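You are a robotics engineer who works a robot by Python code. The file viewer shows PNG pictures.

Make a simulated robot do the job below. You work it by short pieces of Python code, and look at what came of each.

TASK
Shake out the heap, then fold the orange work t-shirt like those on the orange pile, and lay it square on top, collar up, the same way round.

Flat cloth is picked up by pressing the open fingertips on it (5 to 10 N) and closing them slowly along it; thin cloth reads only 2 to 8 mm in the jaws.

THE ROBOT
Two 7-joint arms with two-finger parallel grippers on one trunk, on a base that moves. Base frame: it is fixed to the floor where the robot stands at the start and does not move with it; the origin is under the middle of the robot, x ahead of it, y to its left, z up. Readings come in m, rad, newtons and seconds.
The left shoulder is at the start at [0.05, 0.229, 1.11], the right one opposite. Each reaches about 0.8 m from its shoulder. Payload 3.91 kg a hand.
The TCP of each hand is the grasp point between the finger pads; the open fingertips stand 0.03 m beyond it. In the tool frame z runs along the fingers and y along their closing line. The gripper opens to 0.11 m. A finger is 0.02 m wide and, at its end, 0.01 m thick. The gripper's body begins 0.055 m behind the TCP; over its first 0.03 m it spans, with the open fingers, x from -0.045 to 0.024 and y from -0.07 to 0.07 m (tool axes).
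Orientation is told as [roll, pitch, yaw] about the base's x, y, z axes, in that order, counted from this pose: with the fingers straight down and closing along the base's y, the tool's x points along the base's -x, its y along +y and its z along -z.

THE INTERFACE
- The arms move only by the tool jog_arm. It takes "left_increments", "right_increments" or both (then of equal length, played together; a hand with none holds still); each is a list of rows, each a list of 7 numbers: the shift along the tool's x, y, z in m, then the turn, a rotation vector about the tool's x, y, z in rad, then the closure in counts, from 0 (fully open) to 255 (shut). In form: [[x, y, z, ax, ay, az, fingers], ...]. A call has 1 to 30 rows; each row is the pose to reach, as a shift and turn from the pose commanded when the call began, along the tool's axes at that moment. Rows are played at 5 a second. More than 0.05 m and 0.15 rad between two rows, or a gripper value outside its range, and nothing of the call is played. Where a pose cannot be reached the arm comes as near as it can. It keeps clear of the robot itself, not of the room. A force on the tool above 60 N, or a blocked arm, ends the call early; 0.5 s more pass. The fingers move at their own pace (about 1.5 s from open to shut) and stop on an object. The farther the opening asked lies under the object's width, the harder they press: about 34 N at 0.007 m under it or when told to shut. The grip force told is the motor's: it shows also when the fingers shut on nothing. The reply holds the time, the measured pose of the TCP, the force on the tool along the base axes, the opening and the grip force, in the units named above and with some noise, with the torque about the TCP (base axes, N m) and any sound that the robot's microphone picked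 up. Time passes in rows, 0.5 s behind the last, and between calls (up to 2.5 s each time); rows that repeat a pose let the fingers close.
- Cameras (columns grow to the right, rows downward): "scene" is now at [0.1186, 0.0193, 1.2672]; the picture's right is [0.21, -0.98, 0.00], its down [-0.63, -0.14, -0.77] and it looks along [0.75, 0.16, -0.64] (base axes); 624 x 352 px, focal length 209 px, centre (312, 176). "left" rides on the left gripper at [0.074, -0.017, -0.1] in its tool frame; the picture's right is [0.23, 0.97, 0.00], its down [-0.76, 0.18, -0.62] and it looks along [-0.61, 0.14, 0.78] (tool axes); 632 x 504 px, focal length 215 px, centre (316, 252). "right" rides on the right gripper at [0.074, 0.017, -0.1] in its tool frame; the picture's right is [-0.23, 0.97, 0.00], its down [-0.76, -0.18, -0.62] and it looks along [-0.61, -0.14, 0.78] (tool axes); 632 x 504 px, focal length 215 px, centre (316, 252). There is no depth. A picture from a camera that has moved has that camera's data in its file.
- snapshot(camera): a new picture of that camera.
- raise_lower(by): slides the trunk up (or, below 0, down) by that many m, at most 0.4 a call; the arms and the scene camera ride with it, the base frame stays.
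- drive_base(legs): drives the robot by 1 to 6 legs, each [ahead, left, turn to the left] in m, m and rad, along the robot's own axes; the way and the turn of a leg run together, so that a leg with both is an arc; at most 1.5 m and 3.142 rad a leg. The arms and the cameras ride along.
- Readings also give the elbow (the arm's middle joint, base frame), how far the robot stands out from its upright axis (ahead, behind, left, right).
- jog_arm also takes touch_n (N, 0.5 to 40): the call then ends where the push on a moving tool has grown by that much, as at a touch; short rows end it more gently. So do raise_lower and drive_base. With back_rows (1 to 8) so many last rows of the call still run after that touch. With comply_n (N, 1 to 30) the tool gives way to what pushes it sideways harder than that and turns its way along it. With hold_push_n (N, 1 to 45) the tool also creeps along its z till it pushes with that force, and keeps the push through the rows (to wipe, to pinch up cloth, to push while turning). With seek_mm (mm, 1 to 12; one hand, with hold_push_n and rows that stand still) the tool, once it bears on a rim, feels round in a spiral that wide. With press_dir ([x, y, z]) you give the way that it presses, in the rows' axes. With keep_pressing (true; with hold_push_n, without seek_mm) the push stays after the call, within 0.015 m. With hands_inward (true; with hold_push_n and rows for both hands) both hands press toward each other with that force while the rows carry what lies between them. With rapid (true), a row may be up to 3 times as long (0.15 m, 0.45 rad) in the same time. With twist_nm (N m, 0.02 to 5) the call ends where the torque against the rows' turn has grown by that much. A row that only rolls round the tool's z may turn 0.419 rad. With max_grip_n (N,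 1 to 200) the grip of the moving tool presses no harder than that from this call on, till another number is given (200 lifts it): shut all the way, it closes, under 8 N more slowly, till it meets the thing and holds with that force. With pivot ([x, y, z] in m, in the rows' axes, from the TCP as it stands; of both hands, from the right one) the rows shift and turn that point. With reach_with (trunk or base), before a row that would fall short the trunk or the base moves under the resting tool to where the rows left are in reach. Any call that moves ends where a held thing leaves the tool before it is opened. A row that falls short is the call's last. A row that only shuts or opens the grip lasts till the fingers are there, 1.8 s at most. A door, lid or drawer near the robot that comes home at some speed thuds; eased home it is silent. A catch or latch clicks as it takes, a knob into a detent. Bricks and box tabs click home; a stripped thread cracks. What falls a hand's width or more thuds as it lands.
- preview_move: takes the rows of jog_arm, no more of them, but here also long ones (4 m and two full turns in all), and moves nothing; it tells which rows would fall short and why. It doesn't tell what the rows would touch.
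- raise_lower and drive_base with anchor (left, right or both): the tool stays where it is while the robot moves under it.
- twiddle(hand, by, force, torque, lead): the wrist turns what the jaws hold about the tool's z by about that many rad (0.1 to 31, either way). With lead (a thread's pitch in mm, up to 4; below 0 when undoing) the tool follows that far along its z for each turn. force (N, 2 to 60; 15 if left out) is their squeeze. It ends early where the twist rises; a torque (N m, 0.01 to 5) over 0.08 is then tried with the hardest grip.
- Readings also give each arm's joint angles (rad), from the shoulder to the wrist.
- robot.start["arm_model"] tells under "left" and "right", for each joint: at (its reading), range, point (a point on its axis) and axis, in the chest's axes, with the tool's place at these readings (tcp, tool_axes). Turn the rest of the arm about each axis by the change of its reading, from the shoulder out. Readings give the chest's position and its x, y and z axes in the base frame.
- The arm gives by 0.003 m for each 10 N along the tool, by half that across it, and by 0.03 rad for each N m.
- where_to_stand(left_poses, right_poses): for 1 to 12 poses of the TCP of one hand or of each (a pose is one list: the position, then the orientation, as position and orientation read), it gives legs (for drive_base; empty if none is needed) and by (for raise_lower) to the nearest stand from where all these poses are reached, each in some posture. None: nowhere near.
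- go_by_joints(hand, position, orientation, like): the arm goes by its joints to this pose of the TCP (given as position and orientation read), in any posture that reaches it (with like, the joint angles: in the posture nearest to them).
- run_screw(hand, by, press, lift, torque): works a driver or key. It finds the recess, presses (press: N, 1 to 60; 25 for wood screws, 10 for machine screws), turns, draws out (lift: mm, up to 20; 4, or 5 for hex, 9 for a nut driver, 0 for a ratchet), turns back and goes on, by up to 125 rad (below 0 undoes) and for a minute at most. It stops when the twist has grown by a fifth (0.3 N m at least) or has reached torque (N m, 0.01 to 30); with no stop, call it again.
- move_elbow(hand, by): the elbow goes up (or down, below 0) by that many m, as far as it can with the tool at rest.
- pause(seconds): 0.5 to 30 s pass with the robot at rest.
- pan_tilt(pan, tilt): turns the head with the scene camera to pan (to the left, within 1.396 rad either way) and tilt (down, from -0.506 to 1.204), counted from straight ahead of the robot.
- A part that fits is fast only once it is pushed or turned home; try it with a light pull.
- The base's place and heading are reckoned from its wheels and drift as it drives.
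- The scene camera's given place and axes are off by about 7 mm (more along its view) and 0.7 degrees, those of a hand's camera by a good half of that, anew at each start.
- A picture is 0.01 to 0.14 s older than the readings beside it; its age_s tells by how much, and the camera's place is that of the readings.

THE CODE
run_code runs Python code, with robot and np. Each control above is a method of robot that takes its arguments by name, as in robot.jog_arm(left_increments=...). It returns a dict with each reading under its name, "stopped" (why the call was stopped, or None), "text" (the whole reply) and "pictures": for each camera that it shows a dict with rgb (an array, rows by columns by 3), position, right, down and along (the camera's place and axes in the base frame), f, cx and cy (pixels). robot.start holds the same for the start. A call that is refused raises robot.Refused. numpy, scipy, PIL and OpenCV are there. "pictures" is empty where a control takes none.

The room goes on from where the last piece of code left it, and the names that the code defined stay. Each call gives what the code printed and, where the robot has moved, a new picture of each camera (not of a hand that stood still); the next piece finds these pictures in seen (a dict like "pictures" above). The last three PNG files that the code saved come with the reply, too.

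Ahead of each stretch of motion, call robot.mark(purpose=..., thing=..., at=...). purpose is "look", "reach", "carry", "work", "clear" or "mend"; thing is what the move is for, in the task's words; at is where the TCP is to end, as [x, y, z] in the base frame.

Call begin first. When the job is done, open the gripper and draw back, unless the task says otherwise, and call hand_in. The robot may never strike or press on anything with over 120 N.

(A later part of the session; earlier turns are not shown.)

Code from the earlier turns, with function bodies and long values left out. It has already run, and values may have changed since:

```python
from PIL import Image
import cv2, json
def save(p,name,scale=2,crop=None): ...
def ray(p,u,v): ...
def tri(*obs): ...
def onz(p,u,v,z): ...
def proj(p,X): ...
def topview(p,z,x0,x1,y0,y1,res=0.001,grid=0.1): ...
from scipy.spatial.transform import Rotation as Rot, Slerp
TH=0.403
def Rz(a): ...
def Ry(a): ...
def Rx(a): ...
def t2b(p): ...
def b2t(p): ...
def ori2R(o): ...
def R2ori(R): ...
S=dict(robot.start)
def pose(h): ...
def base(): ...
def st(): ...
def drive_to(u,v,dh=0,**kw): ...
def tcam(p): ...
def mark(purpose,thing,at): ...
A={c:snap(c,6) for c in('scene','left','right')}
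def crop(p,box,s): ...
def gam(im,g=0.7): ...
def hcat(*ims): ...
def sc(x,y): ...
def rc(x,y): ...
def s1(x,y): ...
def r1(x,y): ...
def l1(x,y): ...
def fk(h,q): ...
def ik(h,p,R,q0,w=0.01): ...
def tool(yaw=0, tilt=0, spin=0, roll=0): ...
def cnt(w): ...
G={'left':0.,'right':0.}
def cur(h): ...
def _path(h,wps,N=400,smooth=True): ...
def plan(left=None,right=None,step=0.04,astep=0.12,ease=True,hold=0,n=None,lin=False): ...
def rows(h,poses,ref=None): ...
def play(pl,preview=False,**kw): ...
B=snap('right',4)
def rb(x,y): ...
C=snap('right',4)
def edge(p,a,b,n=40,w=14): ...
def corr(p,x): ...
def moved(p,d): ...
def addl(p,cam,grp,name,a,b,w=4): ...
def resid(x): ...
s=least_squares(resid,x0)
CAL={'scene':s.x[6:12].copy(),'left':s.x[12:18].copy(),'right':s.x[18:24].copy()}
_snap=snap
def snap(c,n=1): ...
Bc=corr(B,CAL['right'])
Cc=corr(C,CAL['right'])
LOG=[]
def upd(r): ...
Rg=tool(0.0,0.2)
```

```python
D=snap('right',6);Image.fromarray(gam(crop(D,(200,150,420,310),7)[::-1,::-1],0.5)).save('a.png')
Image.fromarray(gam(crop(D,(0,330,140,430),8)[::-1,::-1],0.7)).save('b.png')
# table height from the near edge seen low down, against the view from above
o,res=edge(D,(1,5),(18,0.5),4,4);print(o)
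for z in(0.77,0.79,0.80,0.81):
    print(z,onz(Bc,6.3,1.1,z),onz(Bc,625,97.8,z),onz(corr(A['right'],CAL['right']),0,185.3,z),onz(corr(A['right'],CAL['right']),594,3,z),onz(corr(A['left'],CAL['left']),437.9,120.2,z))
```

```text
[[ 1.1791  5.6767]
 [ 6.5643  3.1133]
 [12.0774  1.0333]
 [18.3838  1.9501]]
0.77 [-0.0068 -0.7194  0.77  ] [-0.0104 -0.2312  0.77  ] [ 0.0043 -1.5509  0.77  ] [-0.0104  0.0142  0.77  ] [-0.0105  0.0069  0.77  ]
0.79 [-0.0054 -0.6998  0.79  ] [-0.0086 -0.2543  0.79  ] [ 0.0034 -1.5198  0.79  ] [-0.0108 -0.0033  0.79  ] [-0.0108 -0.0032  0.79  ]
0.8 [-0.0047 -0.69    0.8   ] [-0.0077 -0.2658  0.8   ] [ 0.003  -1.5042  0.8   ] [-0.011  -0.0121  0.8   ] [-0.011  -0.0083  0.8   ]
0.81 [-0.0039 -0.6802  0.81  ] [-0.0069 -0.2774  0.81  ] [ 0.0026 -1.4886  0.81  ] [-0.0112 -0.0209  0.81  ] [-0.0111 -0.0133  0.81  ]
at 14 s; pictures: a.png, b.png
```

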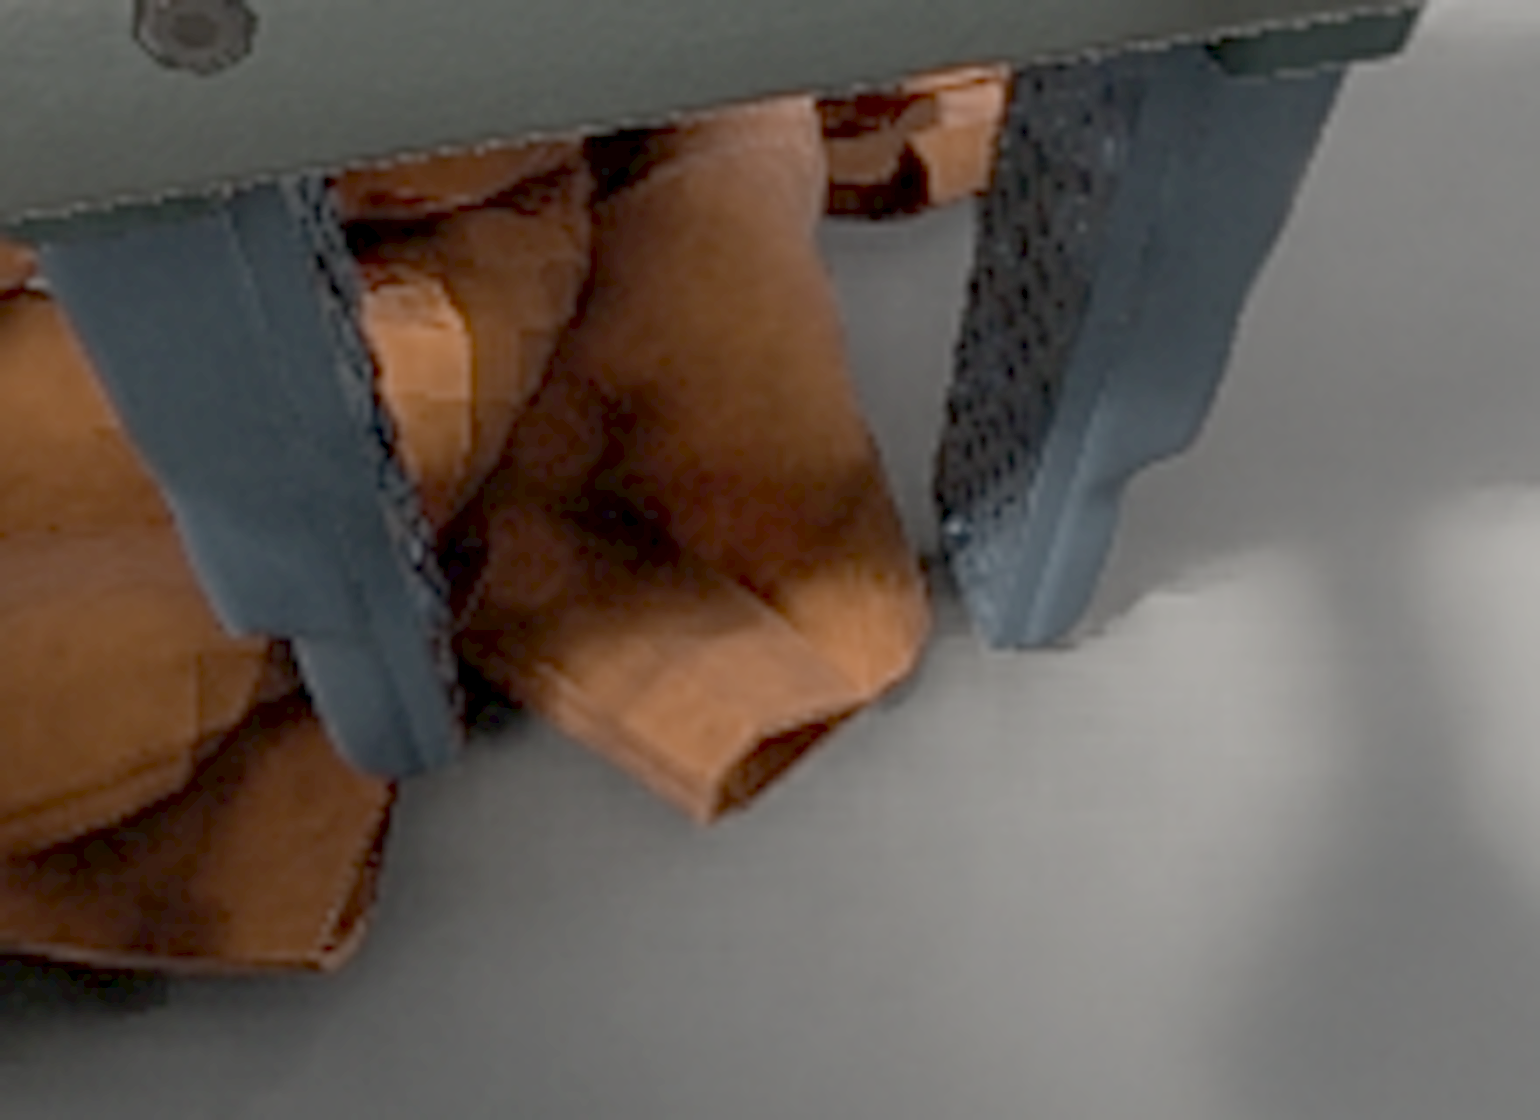

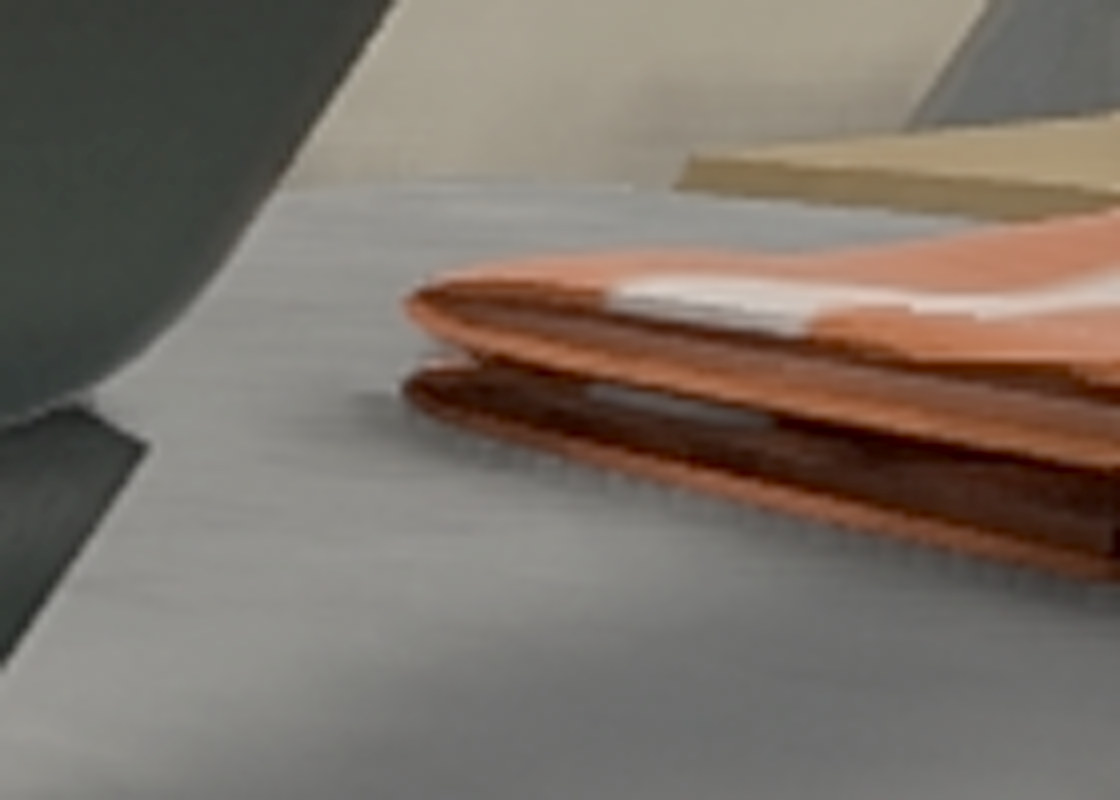

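```python
ZT=0.805
def grip(hs,w0=None,w=0.0,n=7,hold=3,**kw):
    pl={}
    for h in hs:
        g0=G[h];g1=cnt(w)
        pl[h+'_increments']=[[0,0,0,0,0,0,float(g0+(g1-g0)*(i+1)/n)] for i in range(n)]+[[0,0,0,0,0,0,g1]]*hold
        G[h]=g1
    r=upd(robot.jog_arm(**pl,**kw))
    if r['stopped']: print('STOPPED',r['stopped'])
    return r
mark('work','pinch the t-shirt corner',[0.11,-0.476,0.84])
r=grip(['right'],n=4,hold=2);st()
mark('work','lift the t-shirt out of the heap',[0.12,-0.48,1.0])
r=play(plan(right=[([0.11,-0.48,1.0],tool(0.1,0.4),255)]));st()
```

```text
t 17.2 stopped None base [-0.3014 -0.5131 -0.002 ] chest z 1.2797 out [0.44, 0.3, 0.53, 0.3]
left [ 0.0527 -0.2887  1.2923] z [ 0.01  0.01 -1.  ] y [-0.    1.    0.01] F [-0.   0.2  0. ] open 0.11 g 0.1 
    q [-0.475, 2.272, 0.948, 2.002, 2.257, -1.593, 0.92] elb [-0.14 -0.06  1.46]
right [ 0.1088 -0.477   0.839 ] z [ 0.2  -0.01 -0.98] y [-0.    1.   -0.02] F [ 0.1 -0.2  0.2] open 0.0041 g 34.1 
    q [1.358, -0.044, -2.187, 1.407, -1.957, 0.974, -1.443] elb [ 0.05 -0.72  1.2 ]
["right joints allow a turn about the tool's z of: [5.061, -1.92]"]
t 18.8 stopped None base [-0.3014 -0.5131 -0.002 ] chest z 1.2797 out [0.42, 0.3, 0.53, 0.3]
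left [ 0.0526 -0.2885  1.2922] z [ 0.01  0.01 -1.  ] y [-0.    1.    0.01] F [-0.1  0.3  0. ] open 0.11 g 0.0 
    q [-0.475, 2.272, 0.948, 2.002, 2.257, -1.593, 0.92] elb [-0.14 -0.06  1.46]
right [ 0.109  -0.4804  1.0005] z [ 0.39  0.04 -0.92] y [-0.1  1.   0. ] F [ 0.2 -0.1  0.1] open 0.004 g 34.3 
    q [1.717, 0.08, -2.051, 1.855, -1.995, 1.148, -1.307] elb [ 0.06 -0.75  1.32]
at 19 s; pictures: scene, right
```

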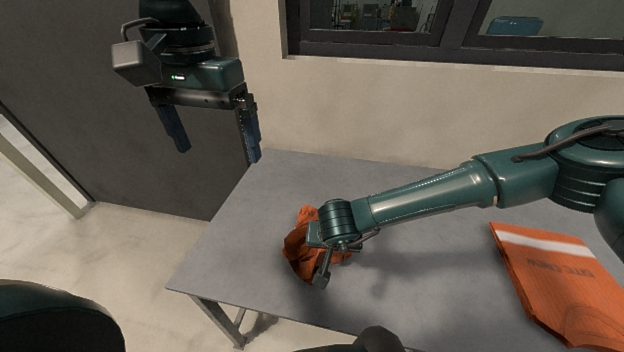

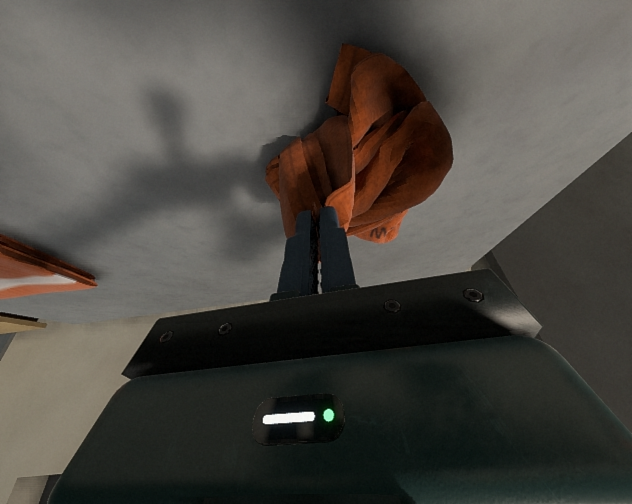

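```python
pl=plan(right=[([0.15,-0.52,1.35],tool(0.4,1.2),255),([0.14,-0.55,1.83],tool(0.45,1.85),255)],step=0.04)
r=play(pl,preview=True)
if 'every row is in reach' in r['text']:
    mark('work','lift the t-shirt to hang free',[0.14,-0.55,1.83])
    r=play(pl);st()
    r=upd(robot.pan_tilt(pan=0.0,tilt=0.2))
```

```text
23 rows: every row is in reach
["right joints allow a turn about the tool's z of: [5.585, -0.524]"]
t 24.3 stopped None base [-0.3014 -0.5131 -0.002 ] chest z 1.2798 out [0.48, 0.3, 0.53, 0.36]
left [ 0.0528 -0.2889  1.2922] z [ 0.01  0.01 -1.  ] y [-0.    1.    0.01] F [-0.1  0.1  0. ] open 0.11 g 0.0 
    q [-0.475, 2.272, 0.948, 2.002, 2.257, -1.592, 0.92] elb [-0.14 -0.06  1.46]
right [ 0.1414 -0.5519  1.8291] z [0.87 0.42 0.27] y [-0.43  0.9  -0.  ] F [-0.7 -0.8 -1.2] open 0.004 g 34.0 
    q [2.651, 0.267, -1.436, 0.974, -1.787, 0.81, -2.443] elb [-0.11 -0.81  1.55]
at 26 s; pictures: scene, right
```

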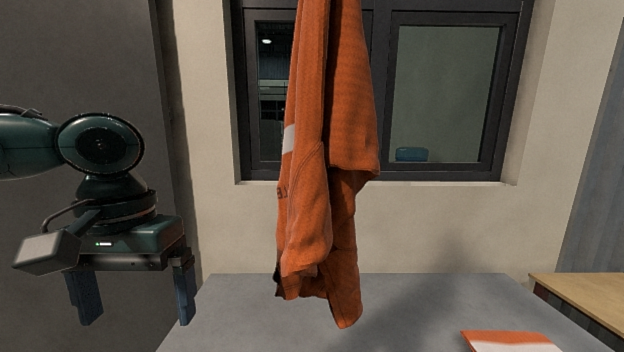

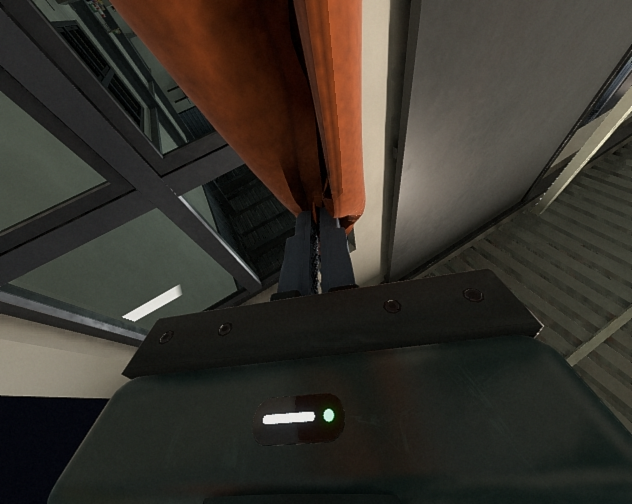

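```python
E={c:snap(c,6) for c in('scene','left','right')}
Image.fromarray(gam(crop(E['scene'],(240,0,420,352),4),0.75)).save('a.png')
save(E['left'],'b.png',2)
def onu(p,x,y,u):
    o,d=ray(p,x,y);return o+d*(u-o[0])/d[0]
for n,xy in[('low',(343,328)),('corner',(379,173)),('sleeve',(282,277)),('stripe',(288,138))]: print(n,onu(E['scene'],*xy,0.16))
```

```text
low [ 0.16   -0.5709  1.1336]
corner [ 0.16   -0.6182  1.4365]
sleeve [ 0.16   -0.4563  1.2439]
stripe [ 0.16   -0.4711  1.4914]
at 26 s; pictures: a.png, b.png
```

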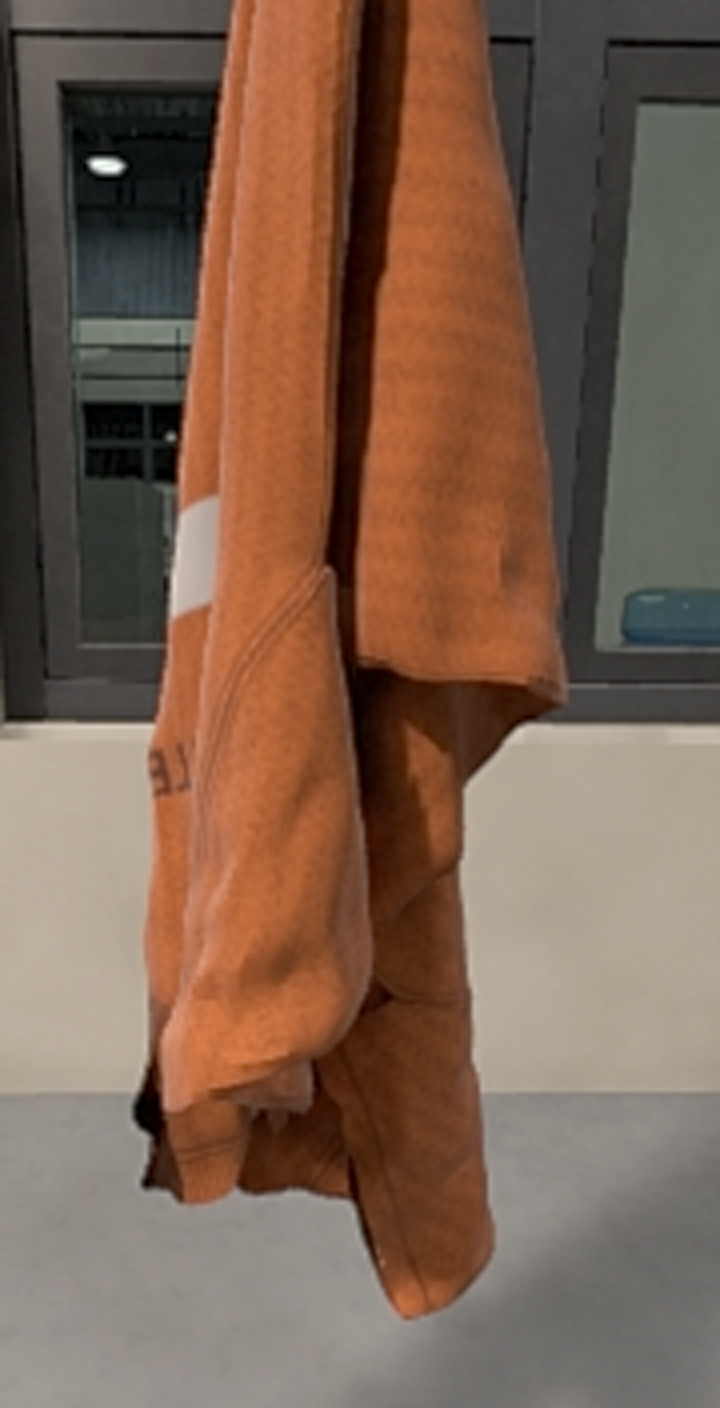

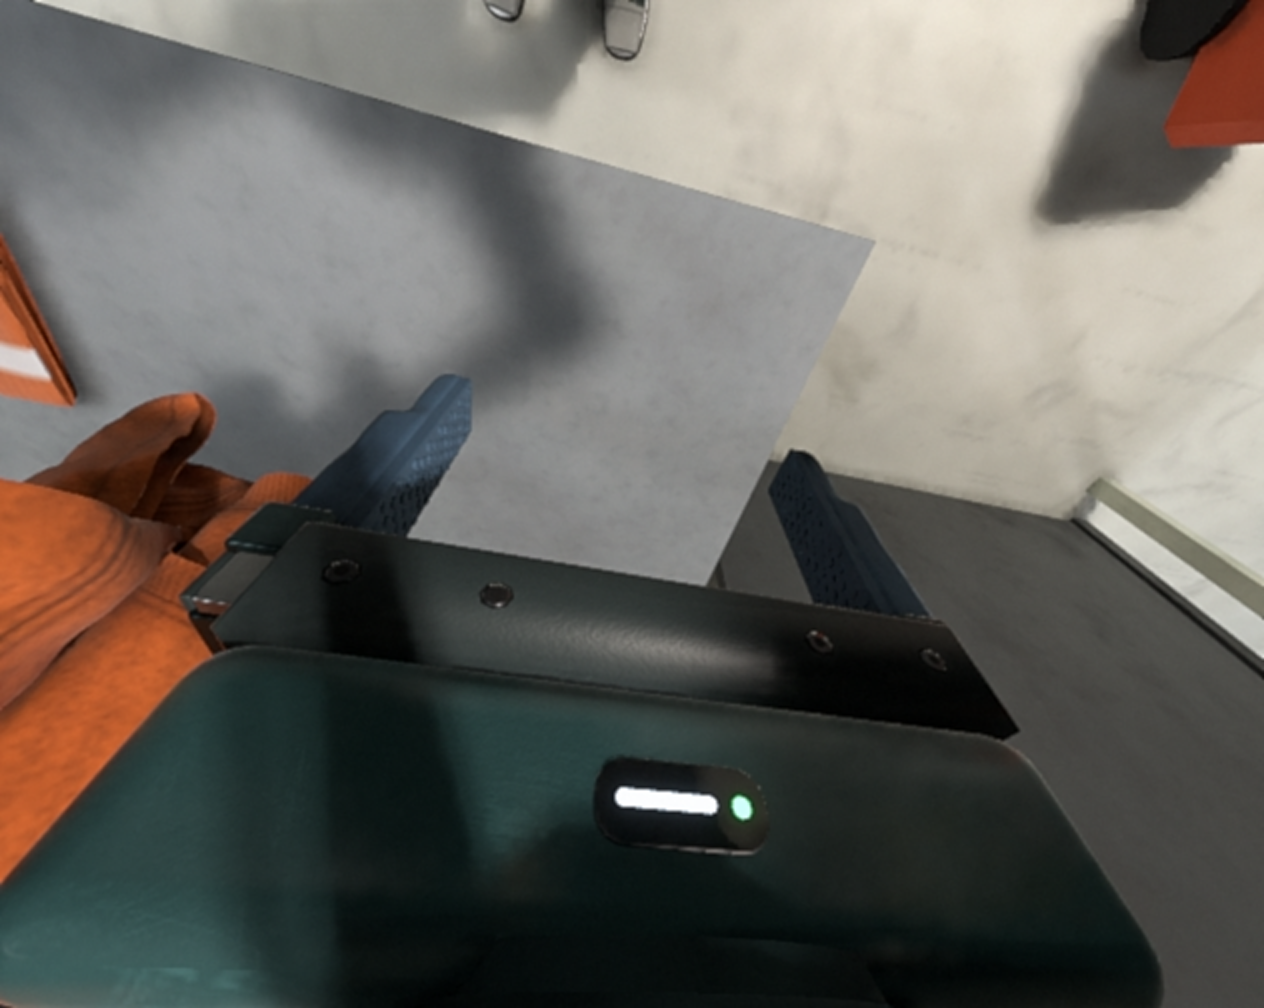

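```python
def chest(b=None,z=None):
    if b is None:
        return b2t(S['chest position']), Rz(TH).T@np.array(S['chest axes']).T
    return np.array([b[0],b[1],z]),Rz(b[2])
def ikt(h,p,R,q0,ch=None,w=0.01):
    c,Rc=ch if ch is not None else chest()
    q,e1,e2=ik(h,Rc.T@(np.array(p)-c),Rc.T@R,np.array(q0,float),w)
    return q,e1,e2,Rc@fk(h,q)[2][3]+c
print(tri((E['scene'],343,329),(E['left'],98,197)))
print(tri((E['scene'],240+165/4,1108/4),(E['left'],92,265)))
print(tri((E['scene'],240+190/4,1200/4),(E['left'],142,238)))
for q0 in([0.8,0.8,-1.0,1.8,-0.5,1.0,-1.0],[0.8,0.8,-1.0,1.8,1.5,-1.0,1.0],[1.2,0.8,-1.5,1.8,-1.0,1.0,-1.5],[0.5,0.8,-0.5,1.8,-1.5,1.2,-1.5]):
    print(ikt('left',[0.10,-0.29,1.20],tool(-1.25,1.6),q0))
```

```text
(array([ 0.176 , -0.5739,  1.1102]), [0.00233240935941383, 0.002332409359413728])
(array([ 0.1381, -0.4584,  1.2603]), [0.0003117034485726321, 0.00031170344857262835])
(array([ 0.1608, -0.4652,  1.1935]), [0.0009720700144756347, 0.0009720700144756157])
(array([ 0.8073,  1.5279, -1.0823,  2.0524,  0.1386,  0.7556,  1.2006]), np.float64(3.351826234382791e-05), np.float64(0.00037131219735365685), array([-0.2208,  0.0217,  1.2652]))
(array([ 0.1294,  0.4675,  0.3579,  2.0524,  1.9583, -1.379 , -0.8462]), np.float64(4.253085654992396e-05), np.float64(0.00025304955683307925), array([-0.1957, -0.1413,  1.0109]))
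(array([ 2.2094,  1.488 , -2.5456,  2.0454, -2.8423, -0.7789, -2.0875]), np.float64(0.002138298410608113), np.float64(0.01254329665230495), array([-0.2103,  0.0207,  1.2884]))
(array([-0.5272,  1.7831,  0.1121,  2.0527, -2.6492, -0.8278, -2.2513]), np.float64(9.829167335462104e-05), np.float64(0.0006365211685065074), array([-0.1985,  0.0153,  1.3281]))
at 26 s; pictures: none, as the robot has not moved
```

```python
def goj(h,p,R,like):
    return upd(robot.go_by_joints(hand=h,position=[float(x) for x in t2b(p)],orientation=[float(x) for x in R2ori(Rz(TH)@R)],like=[float(x) for x in like]))
pL=[0.10,-0.30,1.25];RL=tool(-1.25,1.55)
q,e1,e2,el=ikt('left',pL,RL,[0.3,0.6,0.1,1.9,2.0,-1.3,-0.9]);print(q,e1,e2,el)
mark('reach','shoulder of the t-shirt',[0.14,-0.45,1.27])
r=goj('left',pL,RL,q);st()
F={c:snap(c,6) for c in('scene','left')}
Image.fromarray(gam(crop(F['left'],(100,60,560,330),3)[::-1,::-1],0.75)).save('a.png')
Image.fromarray(gam(crop(F['scene'],(220,120,420,352),5),0.75)).save('b.png')
```

```text
[ 0.2207  0.6649  0.2712  2.1103  2.0118 -1.234  -0.7019] 7.183573932245599e-06 4.625879789498959e-05 [-0.1781 -0.0918  1.0492]
t 29.6 stopped None base [-0.3014 -0.5131 -0.002 ] chest z 1.2789 out [0.48, 0.3, 0.6, 0.36]
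left [ 0.1002 -0.3001  1.2503] z [ 0.32 -0.95 -0.02] y [0.95 0.32 0.  ] F [-0.2  0.3  0.1] open 0.11 g 0.1 
    q [-0.274, 1.698, 0.113, 2.11, 0.236, 0.707, 1.278] elb [-0.22  0.02  1.31]
right [ 0.1411 -0.5517  1.829 ] z [0.87 0.42 0.27] y [-0.43  0.9   0.  ] F [-0.5 -0.7 -1.5] open 0.004 g 34.3 
    q [2.653, 0.265, -1.435, 0.969, -1.784, 0.81, -2.447] elb [-0.11 -0.81  1.55]
at 30 s; pictures: scene, left, a.png, b.png
```

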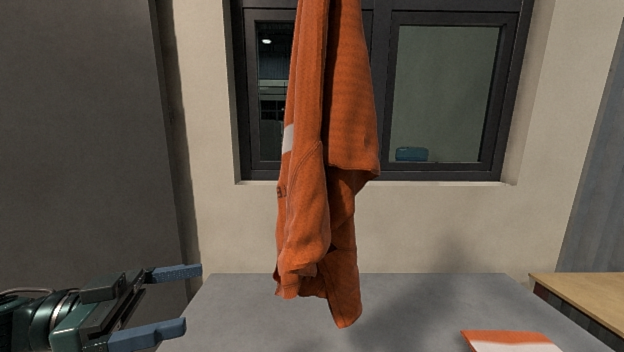

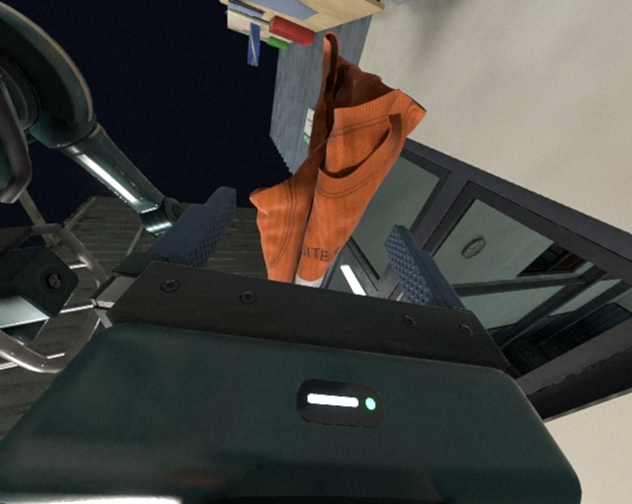

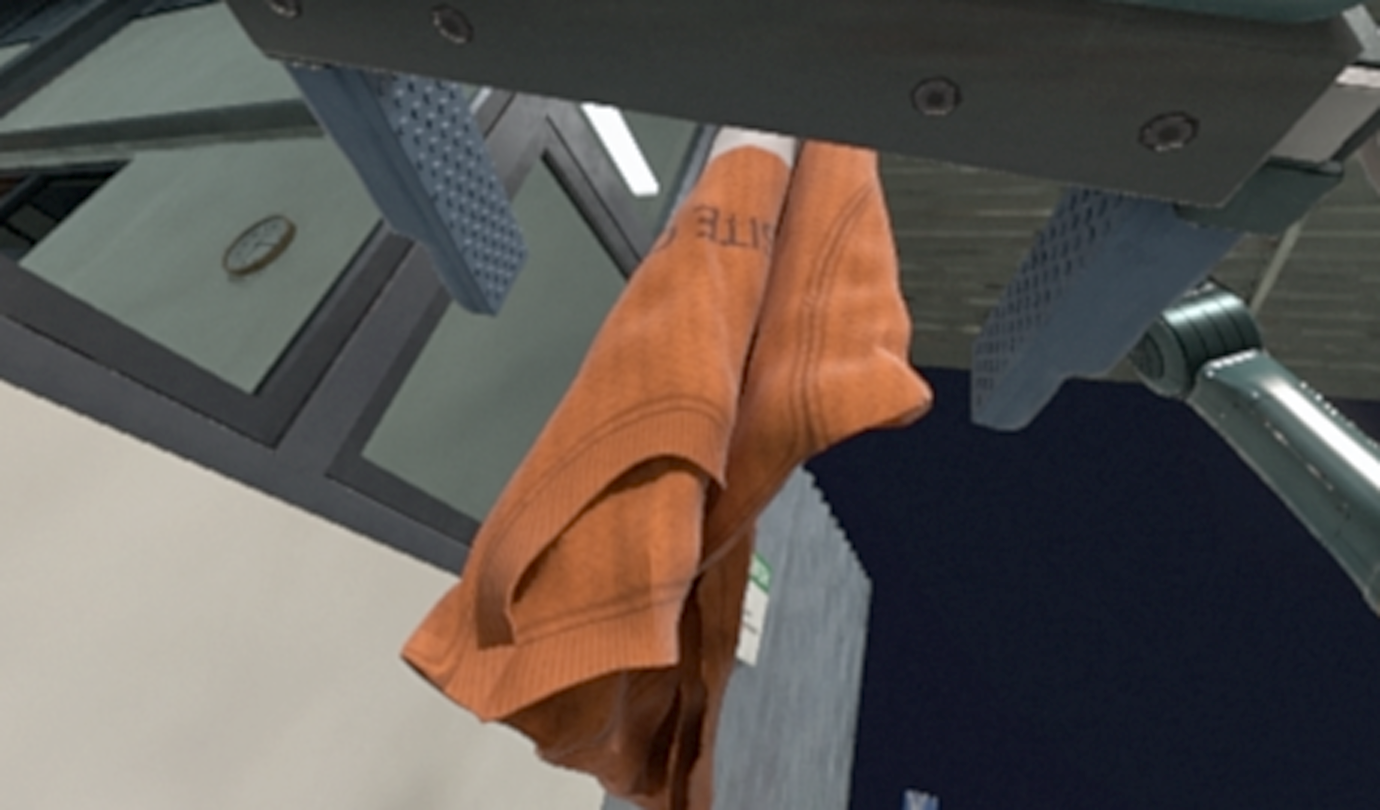

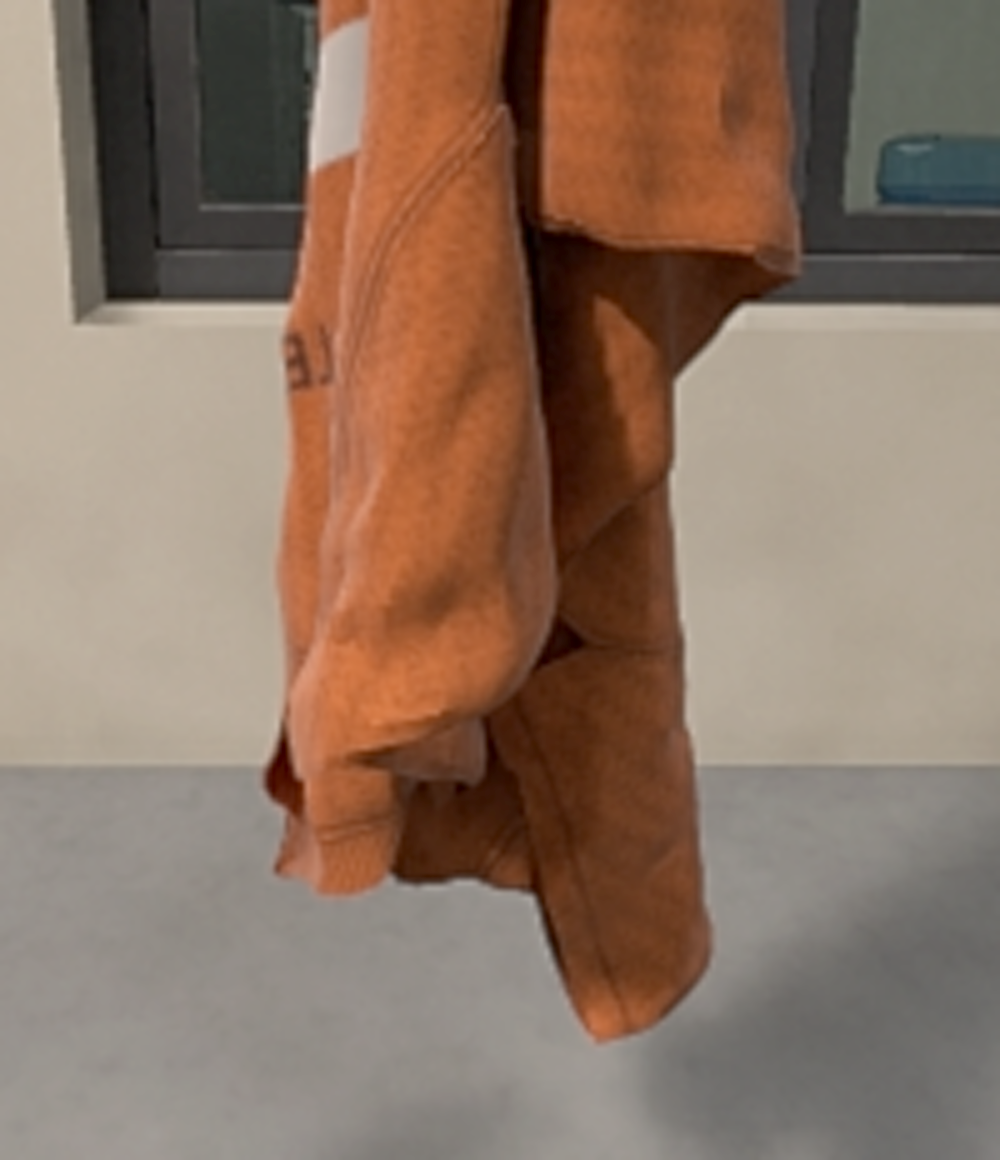

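```python
def lf(x,y): return (F['left'],560-x/3,330-y/3)
def sf(x,y): return (F['scene'],220+x/5,120+y/5)
im=gam(crop(F['scene'],(240,180,380,340),8),0.75).copy()
for k,(xy,col) in enumerate([((812,452),(255,255,0)),((930,400),(0,255,0)),((700,575),(0,255,255)),((677,660),(255,0,255)),((866,192),(255,255,255)),((812,300),(0,0,255))]):
    o,d=ray(*lf(*xy))
    for t in np.arange(0.15,0.45,0.01):
        X=o+d*t;uv=(proj(F['scene'],X)-[240,180])*8
        cv2.circle(im,tuple(int(a) for a in uv),2,col,-1)
        if abs(t*20-round(t*20))<1e-6: cv2.putText(im,'%.2f'%t,tuple(int(a) for a in uv),0,0.4,col,1)
Image.fromarray(im).save('a.png')
Image.fromarray(gam(crop(F['left'],(230,90,370,290),6)[::-1,::-1],0.75)).save('b.png')
print(tri(lf(677,660),sf(322,892)),tri(lf(866,192),sf(500,108)),tri(lf(735,228),sf(322,362)))
```

```text
(array([ 0.1607, -0.4602,  1.195 ]), [0.002089111715193813, 0.002089111715193771]) (array([ 0.1333, -0.5243,  1.4823]), [0.005716174025042811, 0.005716174025042907]) (array([ 0.1857, -0.4609,  1.3938]), [0.0008593287279846836, 0.0008593287279848266])
at 30 s; pictures: a.png, b.png
```

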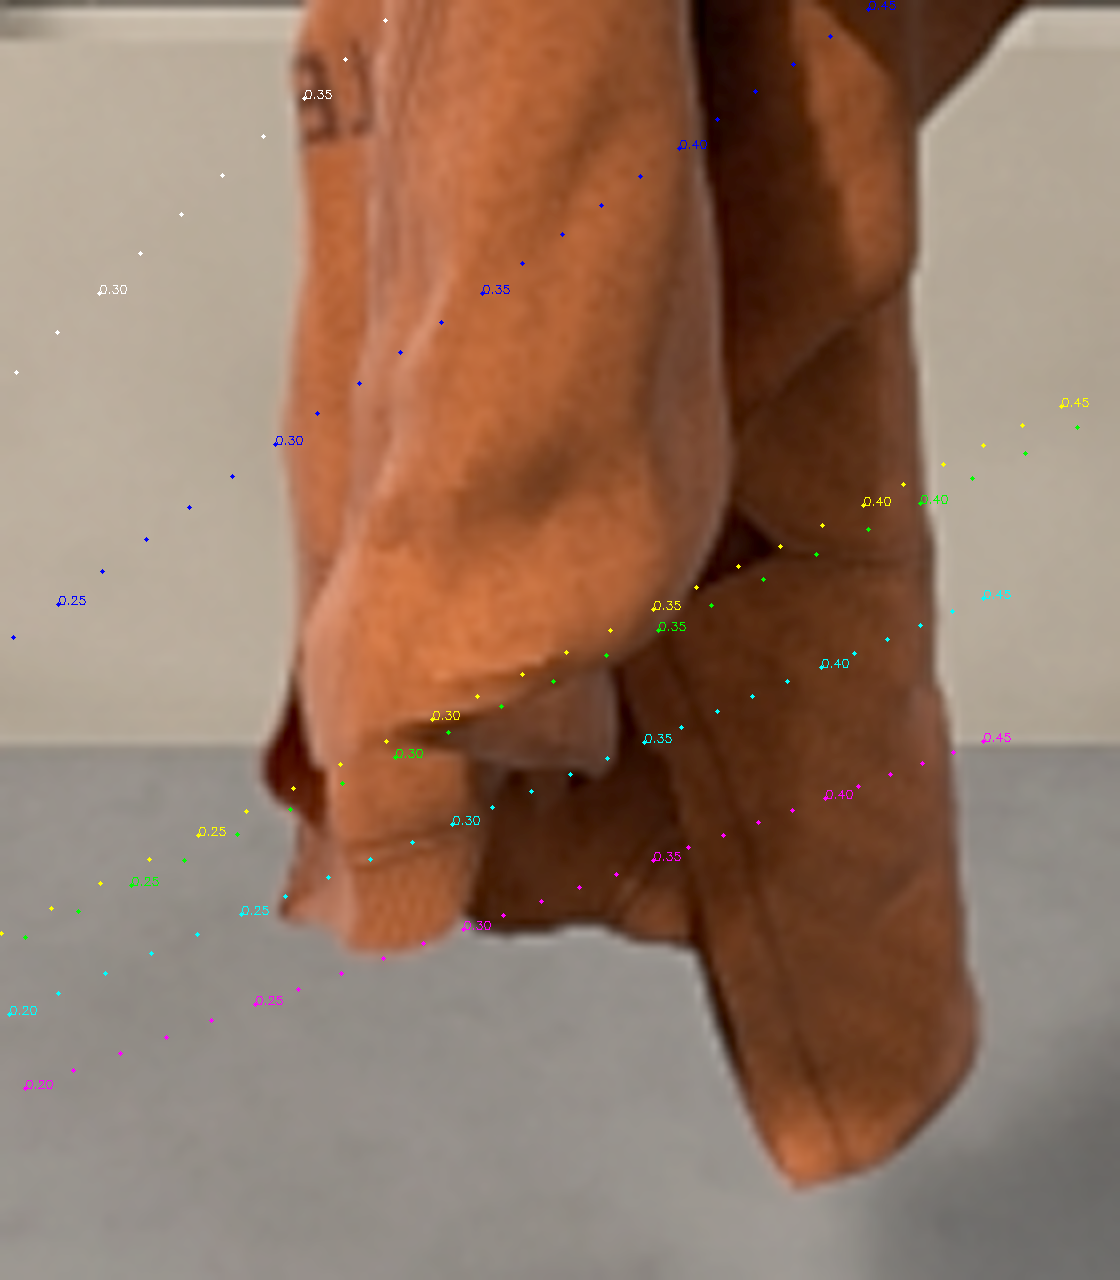

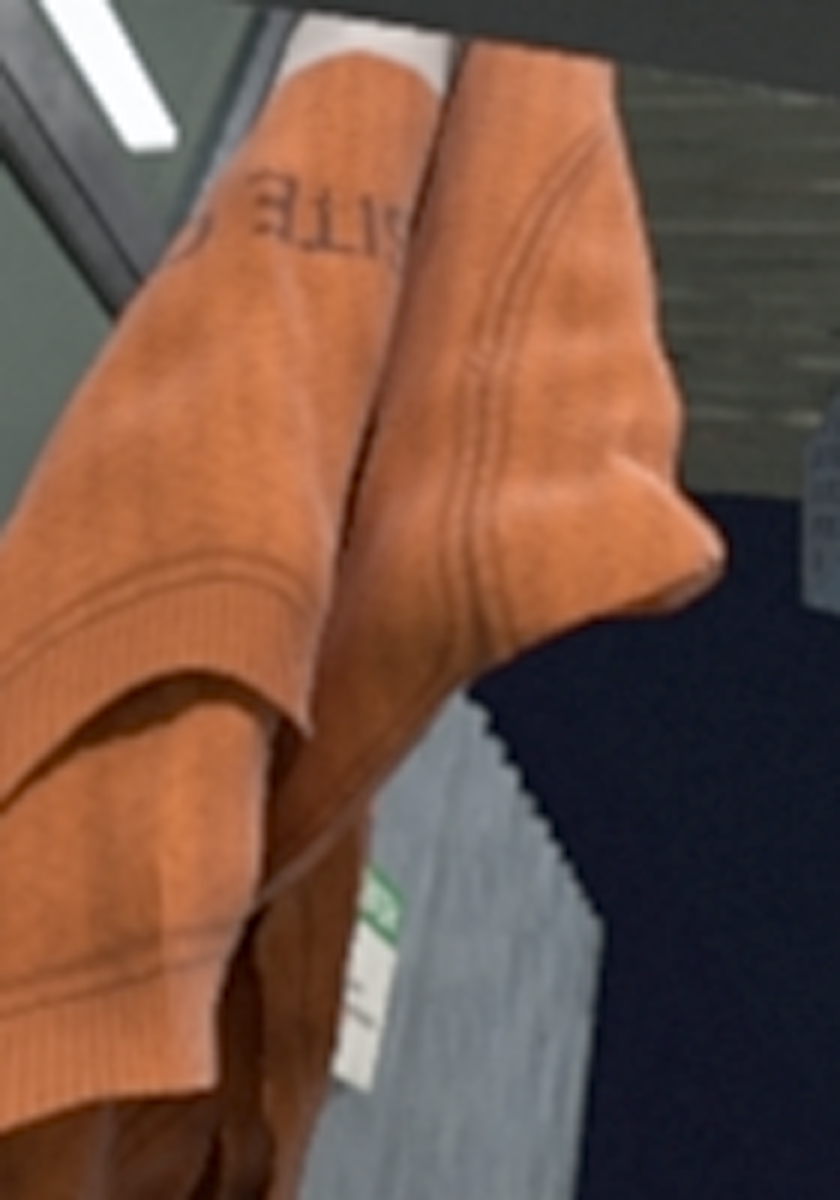

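```python
def at(p,x,y,t): o,d=ray(p,x,y);return o+d*t
print('cam',F['left']['position'])
print('shoulder',at(*lf(812,452),0.277),at(*lf(812,452),0.29))
print('bump',[at(*lf(930,400),t) for t in(0.29,0.31,0.34)])
print('mid',[at(*lf(870,428),t) for t in(0.28,0.29,0.30)])
print('seam',[at(*lf(750,530),t) for t in(0.28,0.30,0.32)],[at(*lf(700,575),t) for t in(0.30,0.32,0.34)])
print('armhole',at(*lf(812,300),0.325),at(*lf(808,380),0.30))
# earlier view from above (E left) for the same points
im=gam(crop(E['left'],(0,180,200,400),5),0.75).copy()
for xy,ts,col in [((812,452),np.arange(0.26,0.321,0.01),(255,255,0)),((930,400),np.arange(0.27,0.351,0.01),(0,255,0)),((750,530),np.arange(0.26,0.341,0.01),(0,255,255))]:
    for t in ts:
        uv=(proj(E['left'],at(*lf(*xy),t))-[0,180])*5;cv2.circle(im,tuple(int(a) for a in uv),2,col,-1);cv2.putText(im,'%d'%round(t*100),tuple(int(a) for a in uv),0,0.4,col,1)
Image.fromarray(im).save('a.png')
for R in[tool(-0.6,2.3),tool(-0.2,2.3),tool(-1.0,2.2),tool(-1.0,2.2,spin=1.2)]:
    play(plan(left=[([0.13,-0.46,1.27],R,100)]),preview=True)
```

```text
cam [ 0.051  -0.2092  1.1801]
shoulder [ 0.1226 -0.4602  1.2728] [ 0.1259 -0.472   1.2771]
bump [array([ 0.079 , -0.47  ,  1.3038]), array([ 0.081 , -0.488 ,  1.3123]), array([ 0.0839, -0.515 ,  1.3251])]
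mid [array([ 0.1011, -0.4633,  1.2864]), array([ 0.1029, -0.4724,  1.2902]), array([ 0.1047, -0.4815,  1.294 ])]
seam [array([ 0.1441, -0.4661,  1.2412]), array([ 0.1507, -0.4844,  1.2456]), array([ 0.1574, -0.5028,  1.25  ])] [array([ 0.1673, -0.4821,  1.2248]), array([ 0.175 , -0.5003,  1.2278]), array([ 0.1828, -0.5185,  1.2308])]
armhole [ 0.1375 -0.4706  1.3528] [ 0.1318 -0.4682  1.3082]
10 rows: left hand would fall short: row 9, 10 (row 9: joint 1, 2 at its end (1 is at the shoulder); short by 0.014 m and 0.087 rad; another posture of the arm reaches the last pose; with reach_with the robot looks for a place from which the rows are in reach)
13 rows: left hand would fall short: row 10, 11, 12, 13 (row 10: joint 1, 2 at its end (1 is at the shoulder); short by 0.007 m and 0.052 rad; another posture of the arm reaches the last pose; with reach_with the robot looks for a place from which the rows are in reach)
8 rows: every row is in reach
13 rows: every row is in reach
at 30 s; pictures: scene, a.png
```

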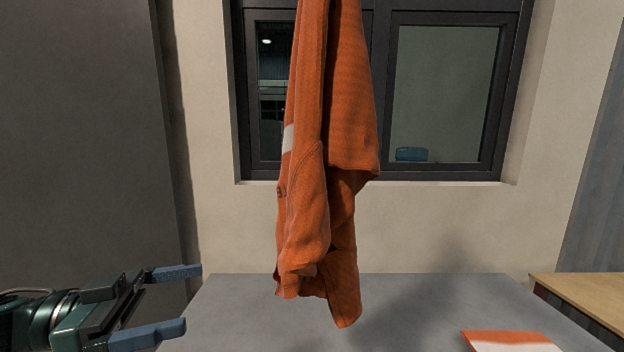

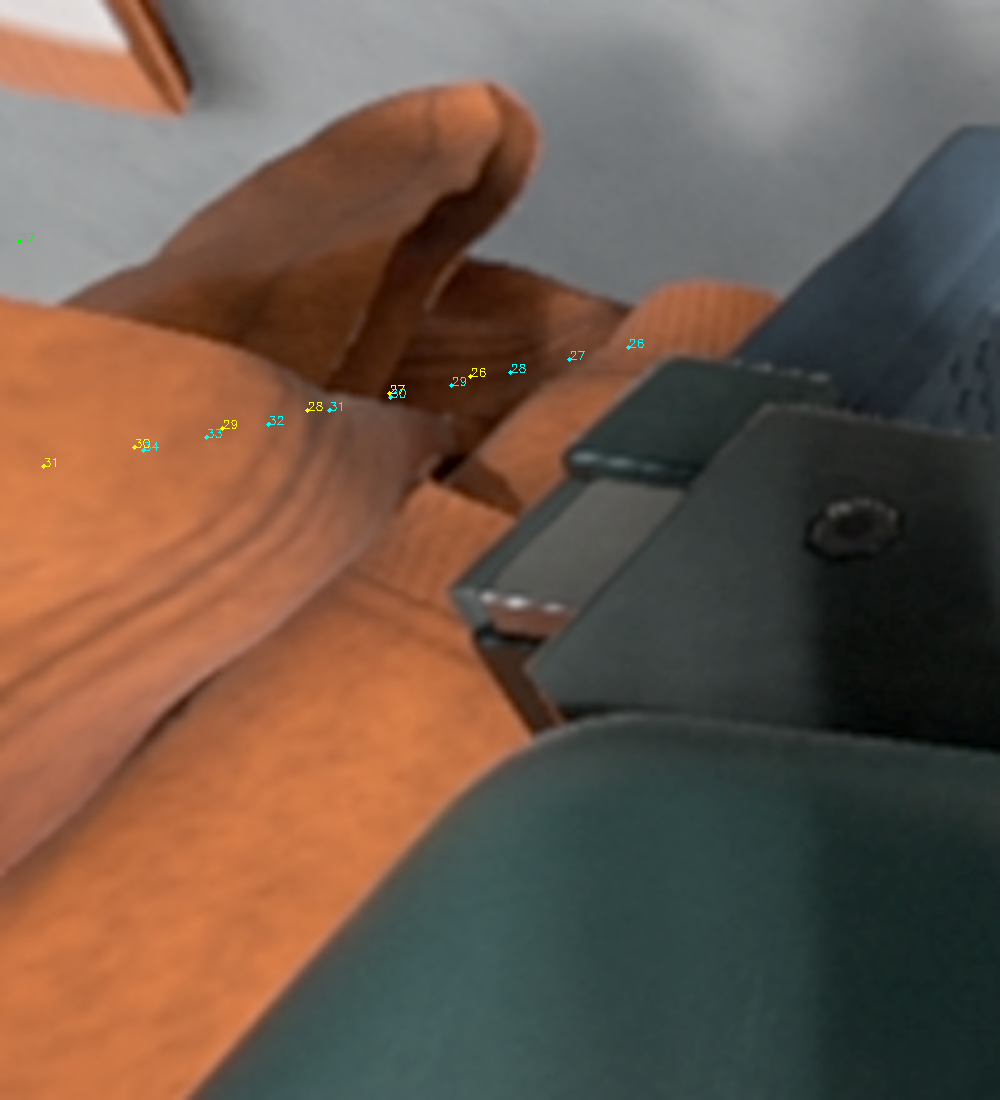

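```python
def track(h,wps,q0,ch=None,n=6,start=None):
    p0,Ra=start if start else cur(h);q=np.array(q0,float)
    for p,R in wps:
        sl=Slerp([0,1],Rot.from_matrix(np.array([Ra,R])))
        for t in np.linspace(0,1,n+1)[1:]:
            q,e1,e2,el=ikt(h,p0+(np.array(p)-p0)*t,sl(t).as_matrix(),q,ch)
        print(h,np.round(p,2),q.round(2),'err %.3f %.3f'%(e1,e2),'elb',el.round(2));p0=np.array(p);Ra=R
    return q
q=np.array([0.22,0.66,0.27,2.11,-1.13,1.23,2.44]);print(ikt('left',pL,RL,q))
track('left',[([0.07,-0.455,1.21],tool(-0.2,2.45)),([0.125,-0.465,1.276],tool(-0.2,2.45)),([0.1,-0.22,1.5],tool(-1.0,1.3)),([0.0,-0.22,1.3],tool(-1.4,1.0))],q)
```

```text
(array([ 0.2229,  0.666 ,  0.2712,  2.1098, -1.1294,  1.2343,  2.4416]), np.float64(9.528264127875563e-08), np.float64(8.167878601369152e-07), array([-0.1777, -0.0917,  1.0487]))
left [ 0.07 -0.46  1.21] [-0.4  -0.38 -0.32  2.14 -0.64  0.65  0.25] err 0.000 0.000 elb [-0.34 -0.41  1.01]
left [ 0.12 -0.46  1.28] [-0.1  -0.38 -0.35  2.12 -0.67  0.36  0.28] err 0.000 0.000 elb [-0.26 -0.41  0.99]
left [ 0.1  -0.22  1.5 ] [ 1.37  1.03 -0.16  1.71  1.99 -1.53 -0.11] err 0.000 0.000 elb [-0.09 -0.02  1.27]
left [ 0.   -0.22  1.3 ] [ 0.49  0.93  0.5   2.09  2.22 -1.89 -0.37] err 0.000 0.000 elb [-0.15 -0.03  1.13]
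at 30 s; pictures: none, as the robot has not moved
```

```python
mark('reach','shoulder of the t-shirt',[0.125,-0.465,1.276])
r=upd(robot.move_elbow(hand='left',by=-0.16));st()
Rs=tool(-0.2,2.45);ps=np.array([0.125,-0.464,1.276]);pre=ps-0.085*Rs[:,2]
print(pre)
pl=plan(left=[([0.06,-0.39,1.205],tool(-0.6,2.15),cnt(0.07)),(pre,Rs,cnt(0.055))])
play(pl,preview=True)
play(plan(left=[([0.06,-0.39,1.205],tool(-0.6,2.15),cnt(0.07)),(pre,Rs,cnt(0.055)),(ps,Rs,cnt(0.055))]),preview=True)
```

```text
t 31.9 stopped None base [-0.3014 -0.5131 -0.002 ] chest z 1.2786 out [0.48, 0.3, 0.6, 0.36]
left [ 0.0995 -0.3008  1.25  ] z [ 0.32 -0.95 -0.02] y [ 0.95  0.32 -0.  ] F [0.  0.3 0.1] open 0.11 g 0.0 
    q [-0.703, 1.599, 0.604, 2.117, 0.054, 0.684, 1.442] elb [-0.22  0.02  1.28]
right [ 0.1413 -0.5517  1.829 ] z [0.87 0.42 0.27] y [-0.43  0.9   0.  ] F [-0.5 -1.  -1.5] open 0.004 g 33.6 
    q [2.662, 0.265, -1.454, 0.963, -1.766, 0.801, -2.449] elb [-0.11 -0.81  1.55]
[ 0.0719 -0.4532  1.2105]
13 rows: left hand would fall short: row 8, 9, 10, 11, 12, 13 (row 8: joint 1, 2 at its end (1 is at the shoulder); short by 0.011 m and 0.087 rad; another posture of the arm reaches the last pose; with reach_with the robot looks for a place from which the rows are in reach)
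16 rows: left hand would fall short: row 8, 9, 10, 11, 12, 13, 14, 15, 16 (row 8: joint 1, 2 at its end (1 is at the shoulder); short by 0.005 m and 0.035 rad; another posture of the arm reaches the last pose; with reach_with the robot looks for a place from which the rows are in reach)
at 32 s; pictures: scene
```

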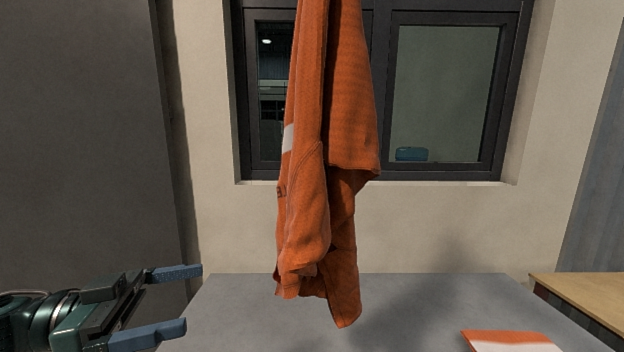

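```python
q0=np.array(S['left_joint angles'])
def jpath(h,qa,qb,n=8):
    c,Rc=chest()
    for t in np.linspace(0,1,n+1):
        p,R,pts=fk(h,qa+(qb-qa)*t);print('  ',(Rc@p+c).round(3),(Rc@R[:,2]).round(2),'elb',(Rc@pts[3]+c).round(2))
pre2=ps-0.10*Rs[:,2]
for seed in([0.6,0.3,-1.0,2.0,-0.5,1.2,0.5],[0.9,0.5,-1.3,2.0,-0.3,1.4,0.8],[0.3,0.1,-0.8,2.0,-0.5,1.0,0.5]):
    q,e1,e2,el=ikt('left',pre2,Rs,seed);print(q,e1,e2,el);jpath('left',q0,q)
```

```text
[-0.3875 -0.2408 -0.373   2.1384 -0.3892  0.6226  0.0395] 1.014933468511261e-05 0.00014355635550365183 [-0.3453 -0.3686  0.9945]
   [ 0.1   -0.301  1.25 ] [ 0.32 -0.95 -0.02] elb [-0.22  0.02  1.28]
   [ 0.094 -0.263  1.214] [ 0.45 -0.89  0.08] elb [-0.27  0.02  1.23]
   [ 0.084 -0.246  1.175] [ 0.55 -0.81  0.19] elb [-0.31 -0.    1.17]
   [ 0.072 -0.251  1.139] [ 0.62 -0.73  0.29] elb [-0.34 -0.04  1.11]
   [ 0.063 -0.276  1.112] [ 0.67 -0.63  0.4 ] elb [-0.36 -0.09  1.06]
   [ 0.058 -0.315  1.102] [ 0.69 -0.52  0.5 ] elb [-0.37 -0.15  1.02]
   [ 0.057 -0.363  1.113] [ 0.69 -0.4   0.6 ] elb [-0.37 -0.22  1.  ]
   [ 0.06  -0.411  1.145] [ 0.67 -0.27  0.69] elb [-0.36 -0.3   0.99]
   [ 0.063 -0.451  1.199] [ 0.63 -0.13  0.77] elb [-0.35 -0.37  0.99]
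[-0.3742 -0.2085 -0.3903  2.1383 -0.3233  0.6101 -0.0185] 1.3077829435539987e-05 0.00020591854103676062 [-0.3426 -0.3592  0.991 ]
   [ 0.1   -0.301  1.25 ] [ 0.32 -0.95 -0.02] elb [-0.22  0.02  1.28]
   [ 0.095 -0.263  1.215] [ 0.45 -0.89  0.09] elb [-0.27  0.02  1.23]
   [ 0.085 -0.246  1.176] [ 0.55 -0.81  0.19] elb [-0.3  -0.    1.17]
   [ 0.074 -0.251  1.141] [ 0.62 -0.73  0.3 ] elb [-0.33 -0.04  1.11]
   [ 0.065 -0.275  1.115] [ 0.67 -0.63  0.4 ] elb [-0.35 -0.09  1.07]
   [ 0.06  -0.314  1.105] [ 0.69 -0.52  0.5 ] elb [-0.36 -0.15  1.03]
   [ 0.059 -0.362  1.114] [ 0.69 -0.4   0.6 ] elb [-0.36 -0.22  1.  ]
   [ 0.061 -0.41   1.146] [ 0.67 -0.27  0.69] elb [-0.36 -0.29  0.99]
   [ 0.063 -0.451  1.199] [ 0.62 -0.13  0.77] elb [-0.34 -0.36  0.99]
[-0.4034 -0.2812 -0.3519  2.1384 -0.4673  0.641   0.108 ] 7.99485599337881e-06 0.00010238843077025799 [-0.3483 -0.3803  0.9991]
   [ 0.1   -0.301  1.25 ] [ 0.32 -0.95 -0.02] elb [-0.22  0.02  1.28]
   [ 0.094 -0.262  1.213] [ 0.45 -0.89  0.08] elb [-0.27  0.02  1.22]
   [ 0.082 -0.245  1.173] [ 0.55 -0.82  0.18] elb [-0.31 -0.    1.17]
   [ 0.07  -0.251  1.136] [ 0.62 -0.73  0.29] elb [-0.34 -0.04  1.11]
   [ 0.06  -0.276  1.11 ] [ 0.67 -0.63  0.39] elb [-0.36 -0.1   1.06]
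   [ 0.055 -0.316  1.1  ] [ 0.69 -0.52  0.49] elb [-0.37 -0.16  1.02]
   [ 0.055 -0.365  1.11 ] [ 0.69 -0.41  0.59] elb [-0.37 -0.23  1.  ]
   [ 0.059 -0.412  1.144] [ 0.67 -0.27  0.69] elb [-0.36 -0.31  0.99]
   [ 0.063 -0.451  1.199] [ 0.63 -0.13  0.77] elb [-0.35 -0.38  1.  ]
at 32 s; pictures: none, as the robot has not moved
```

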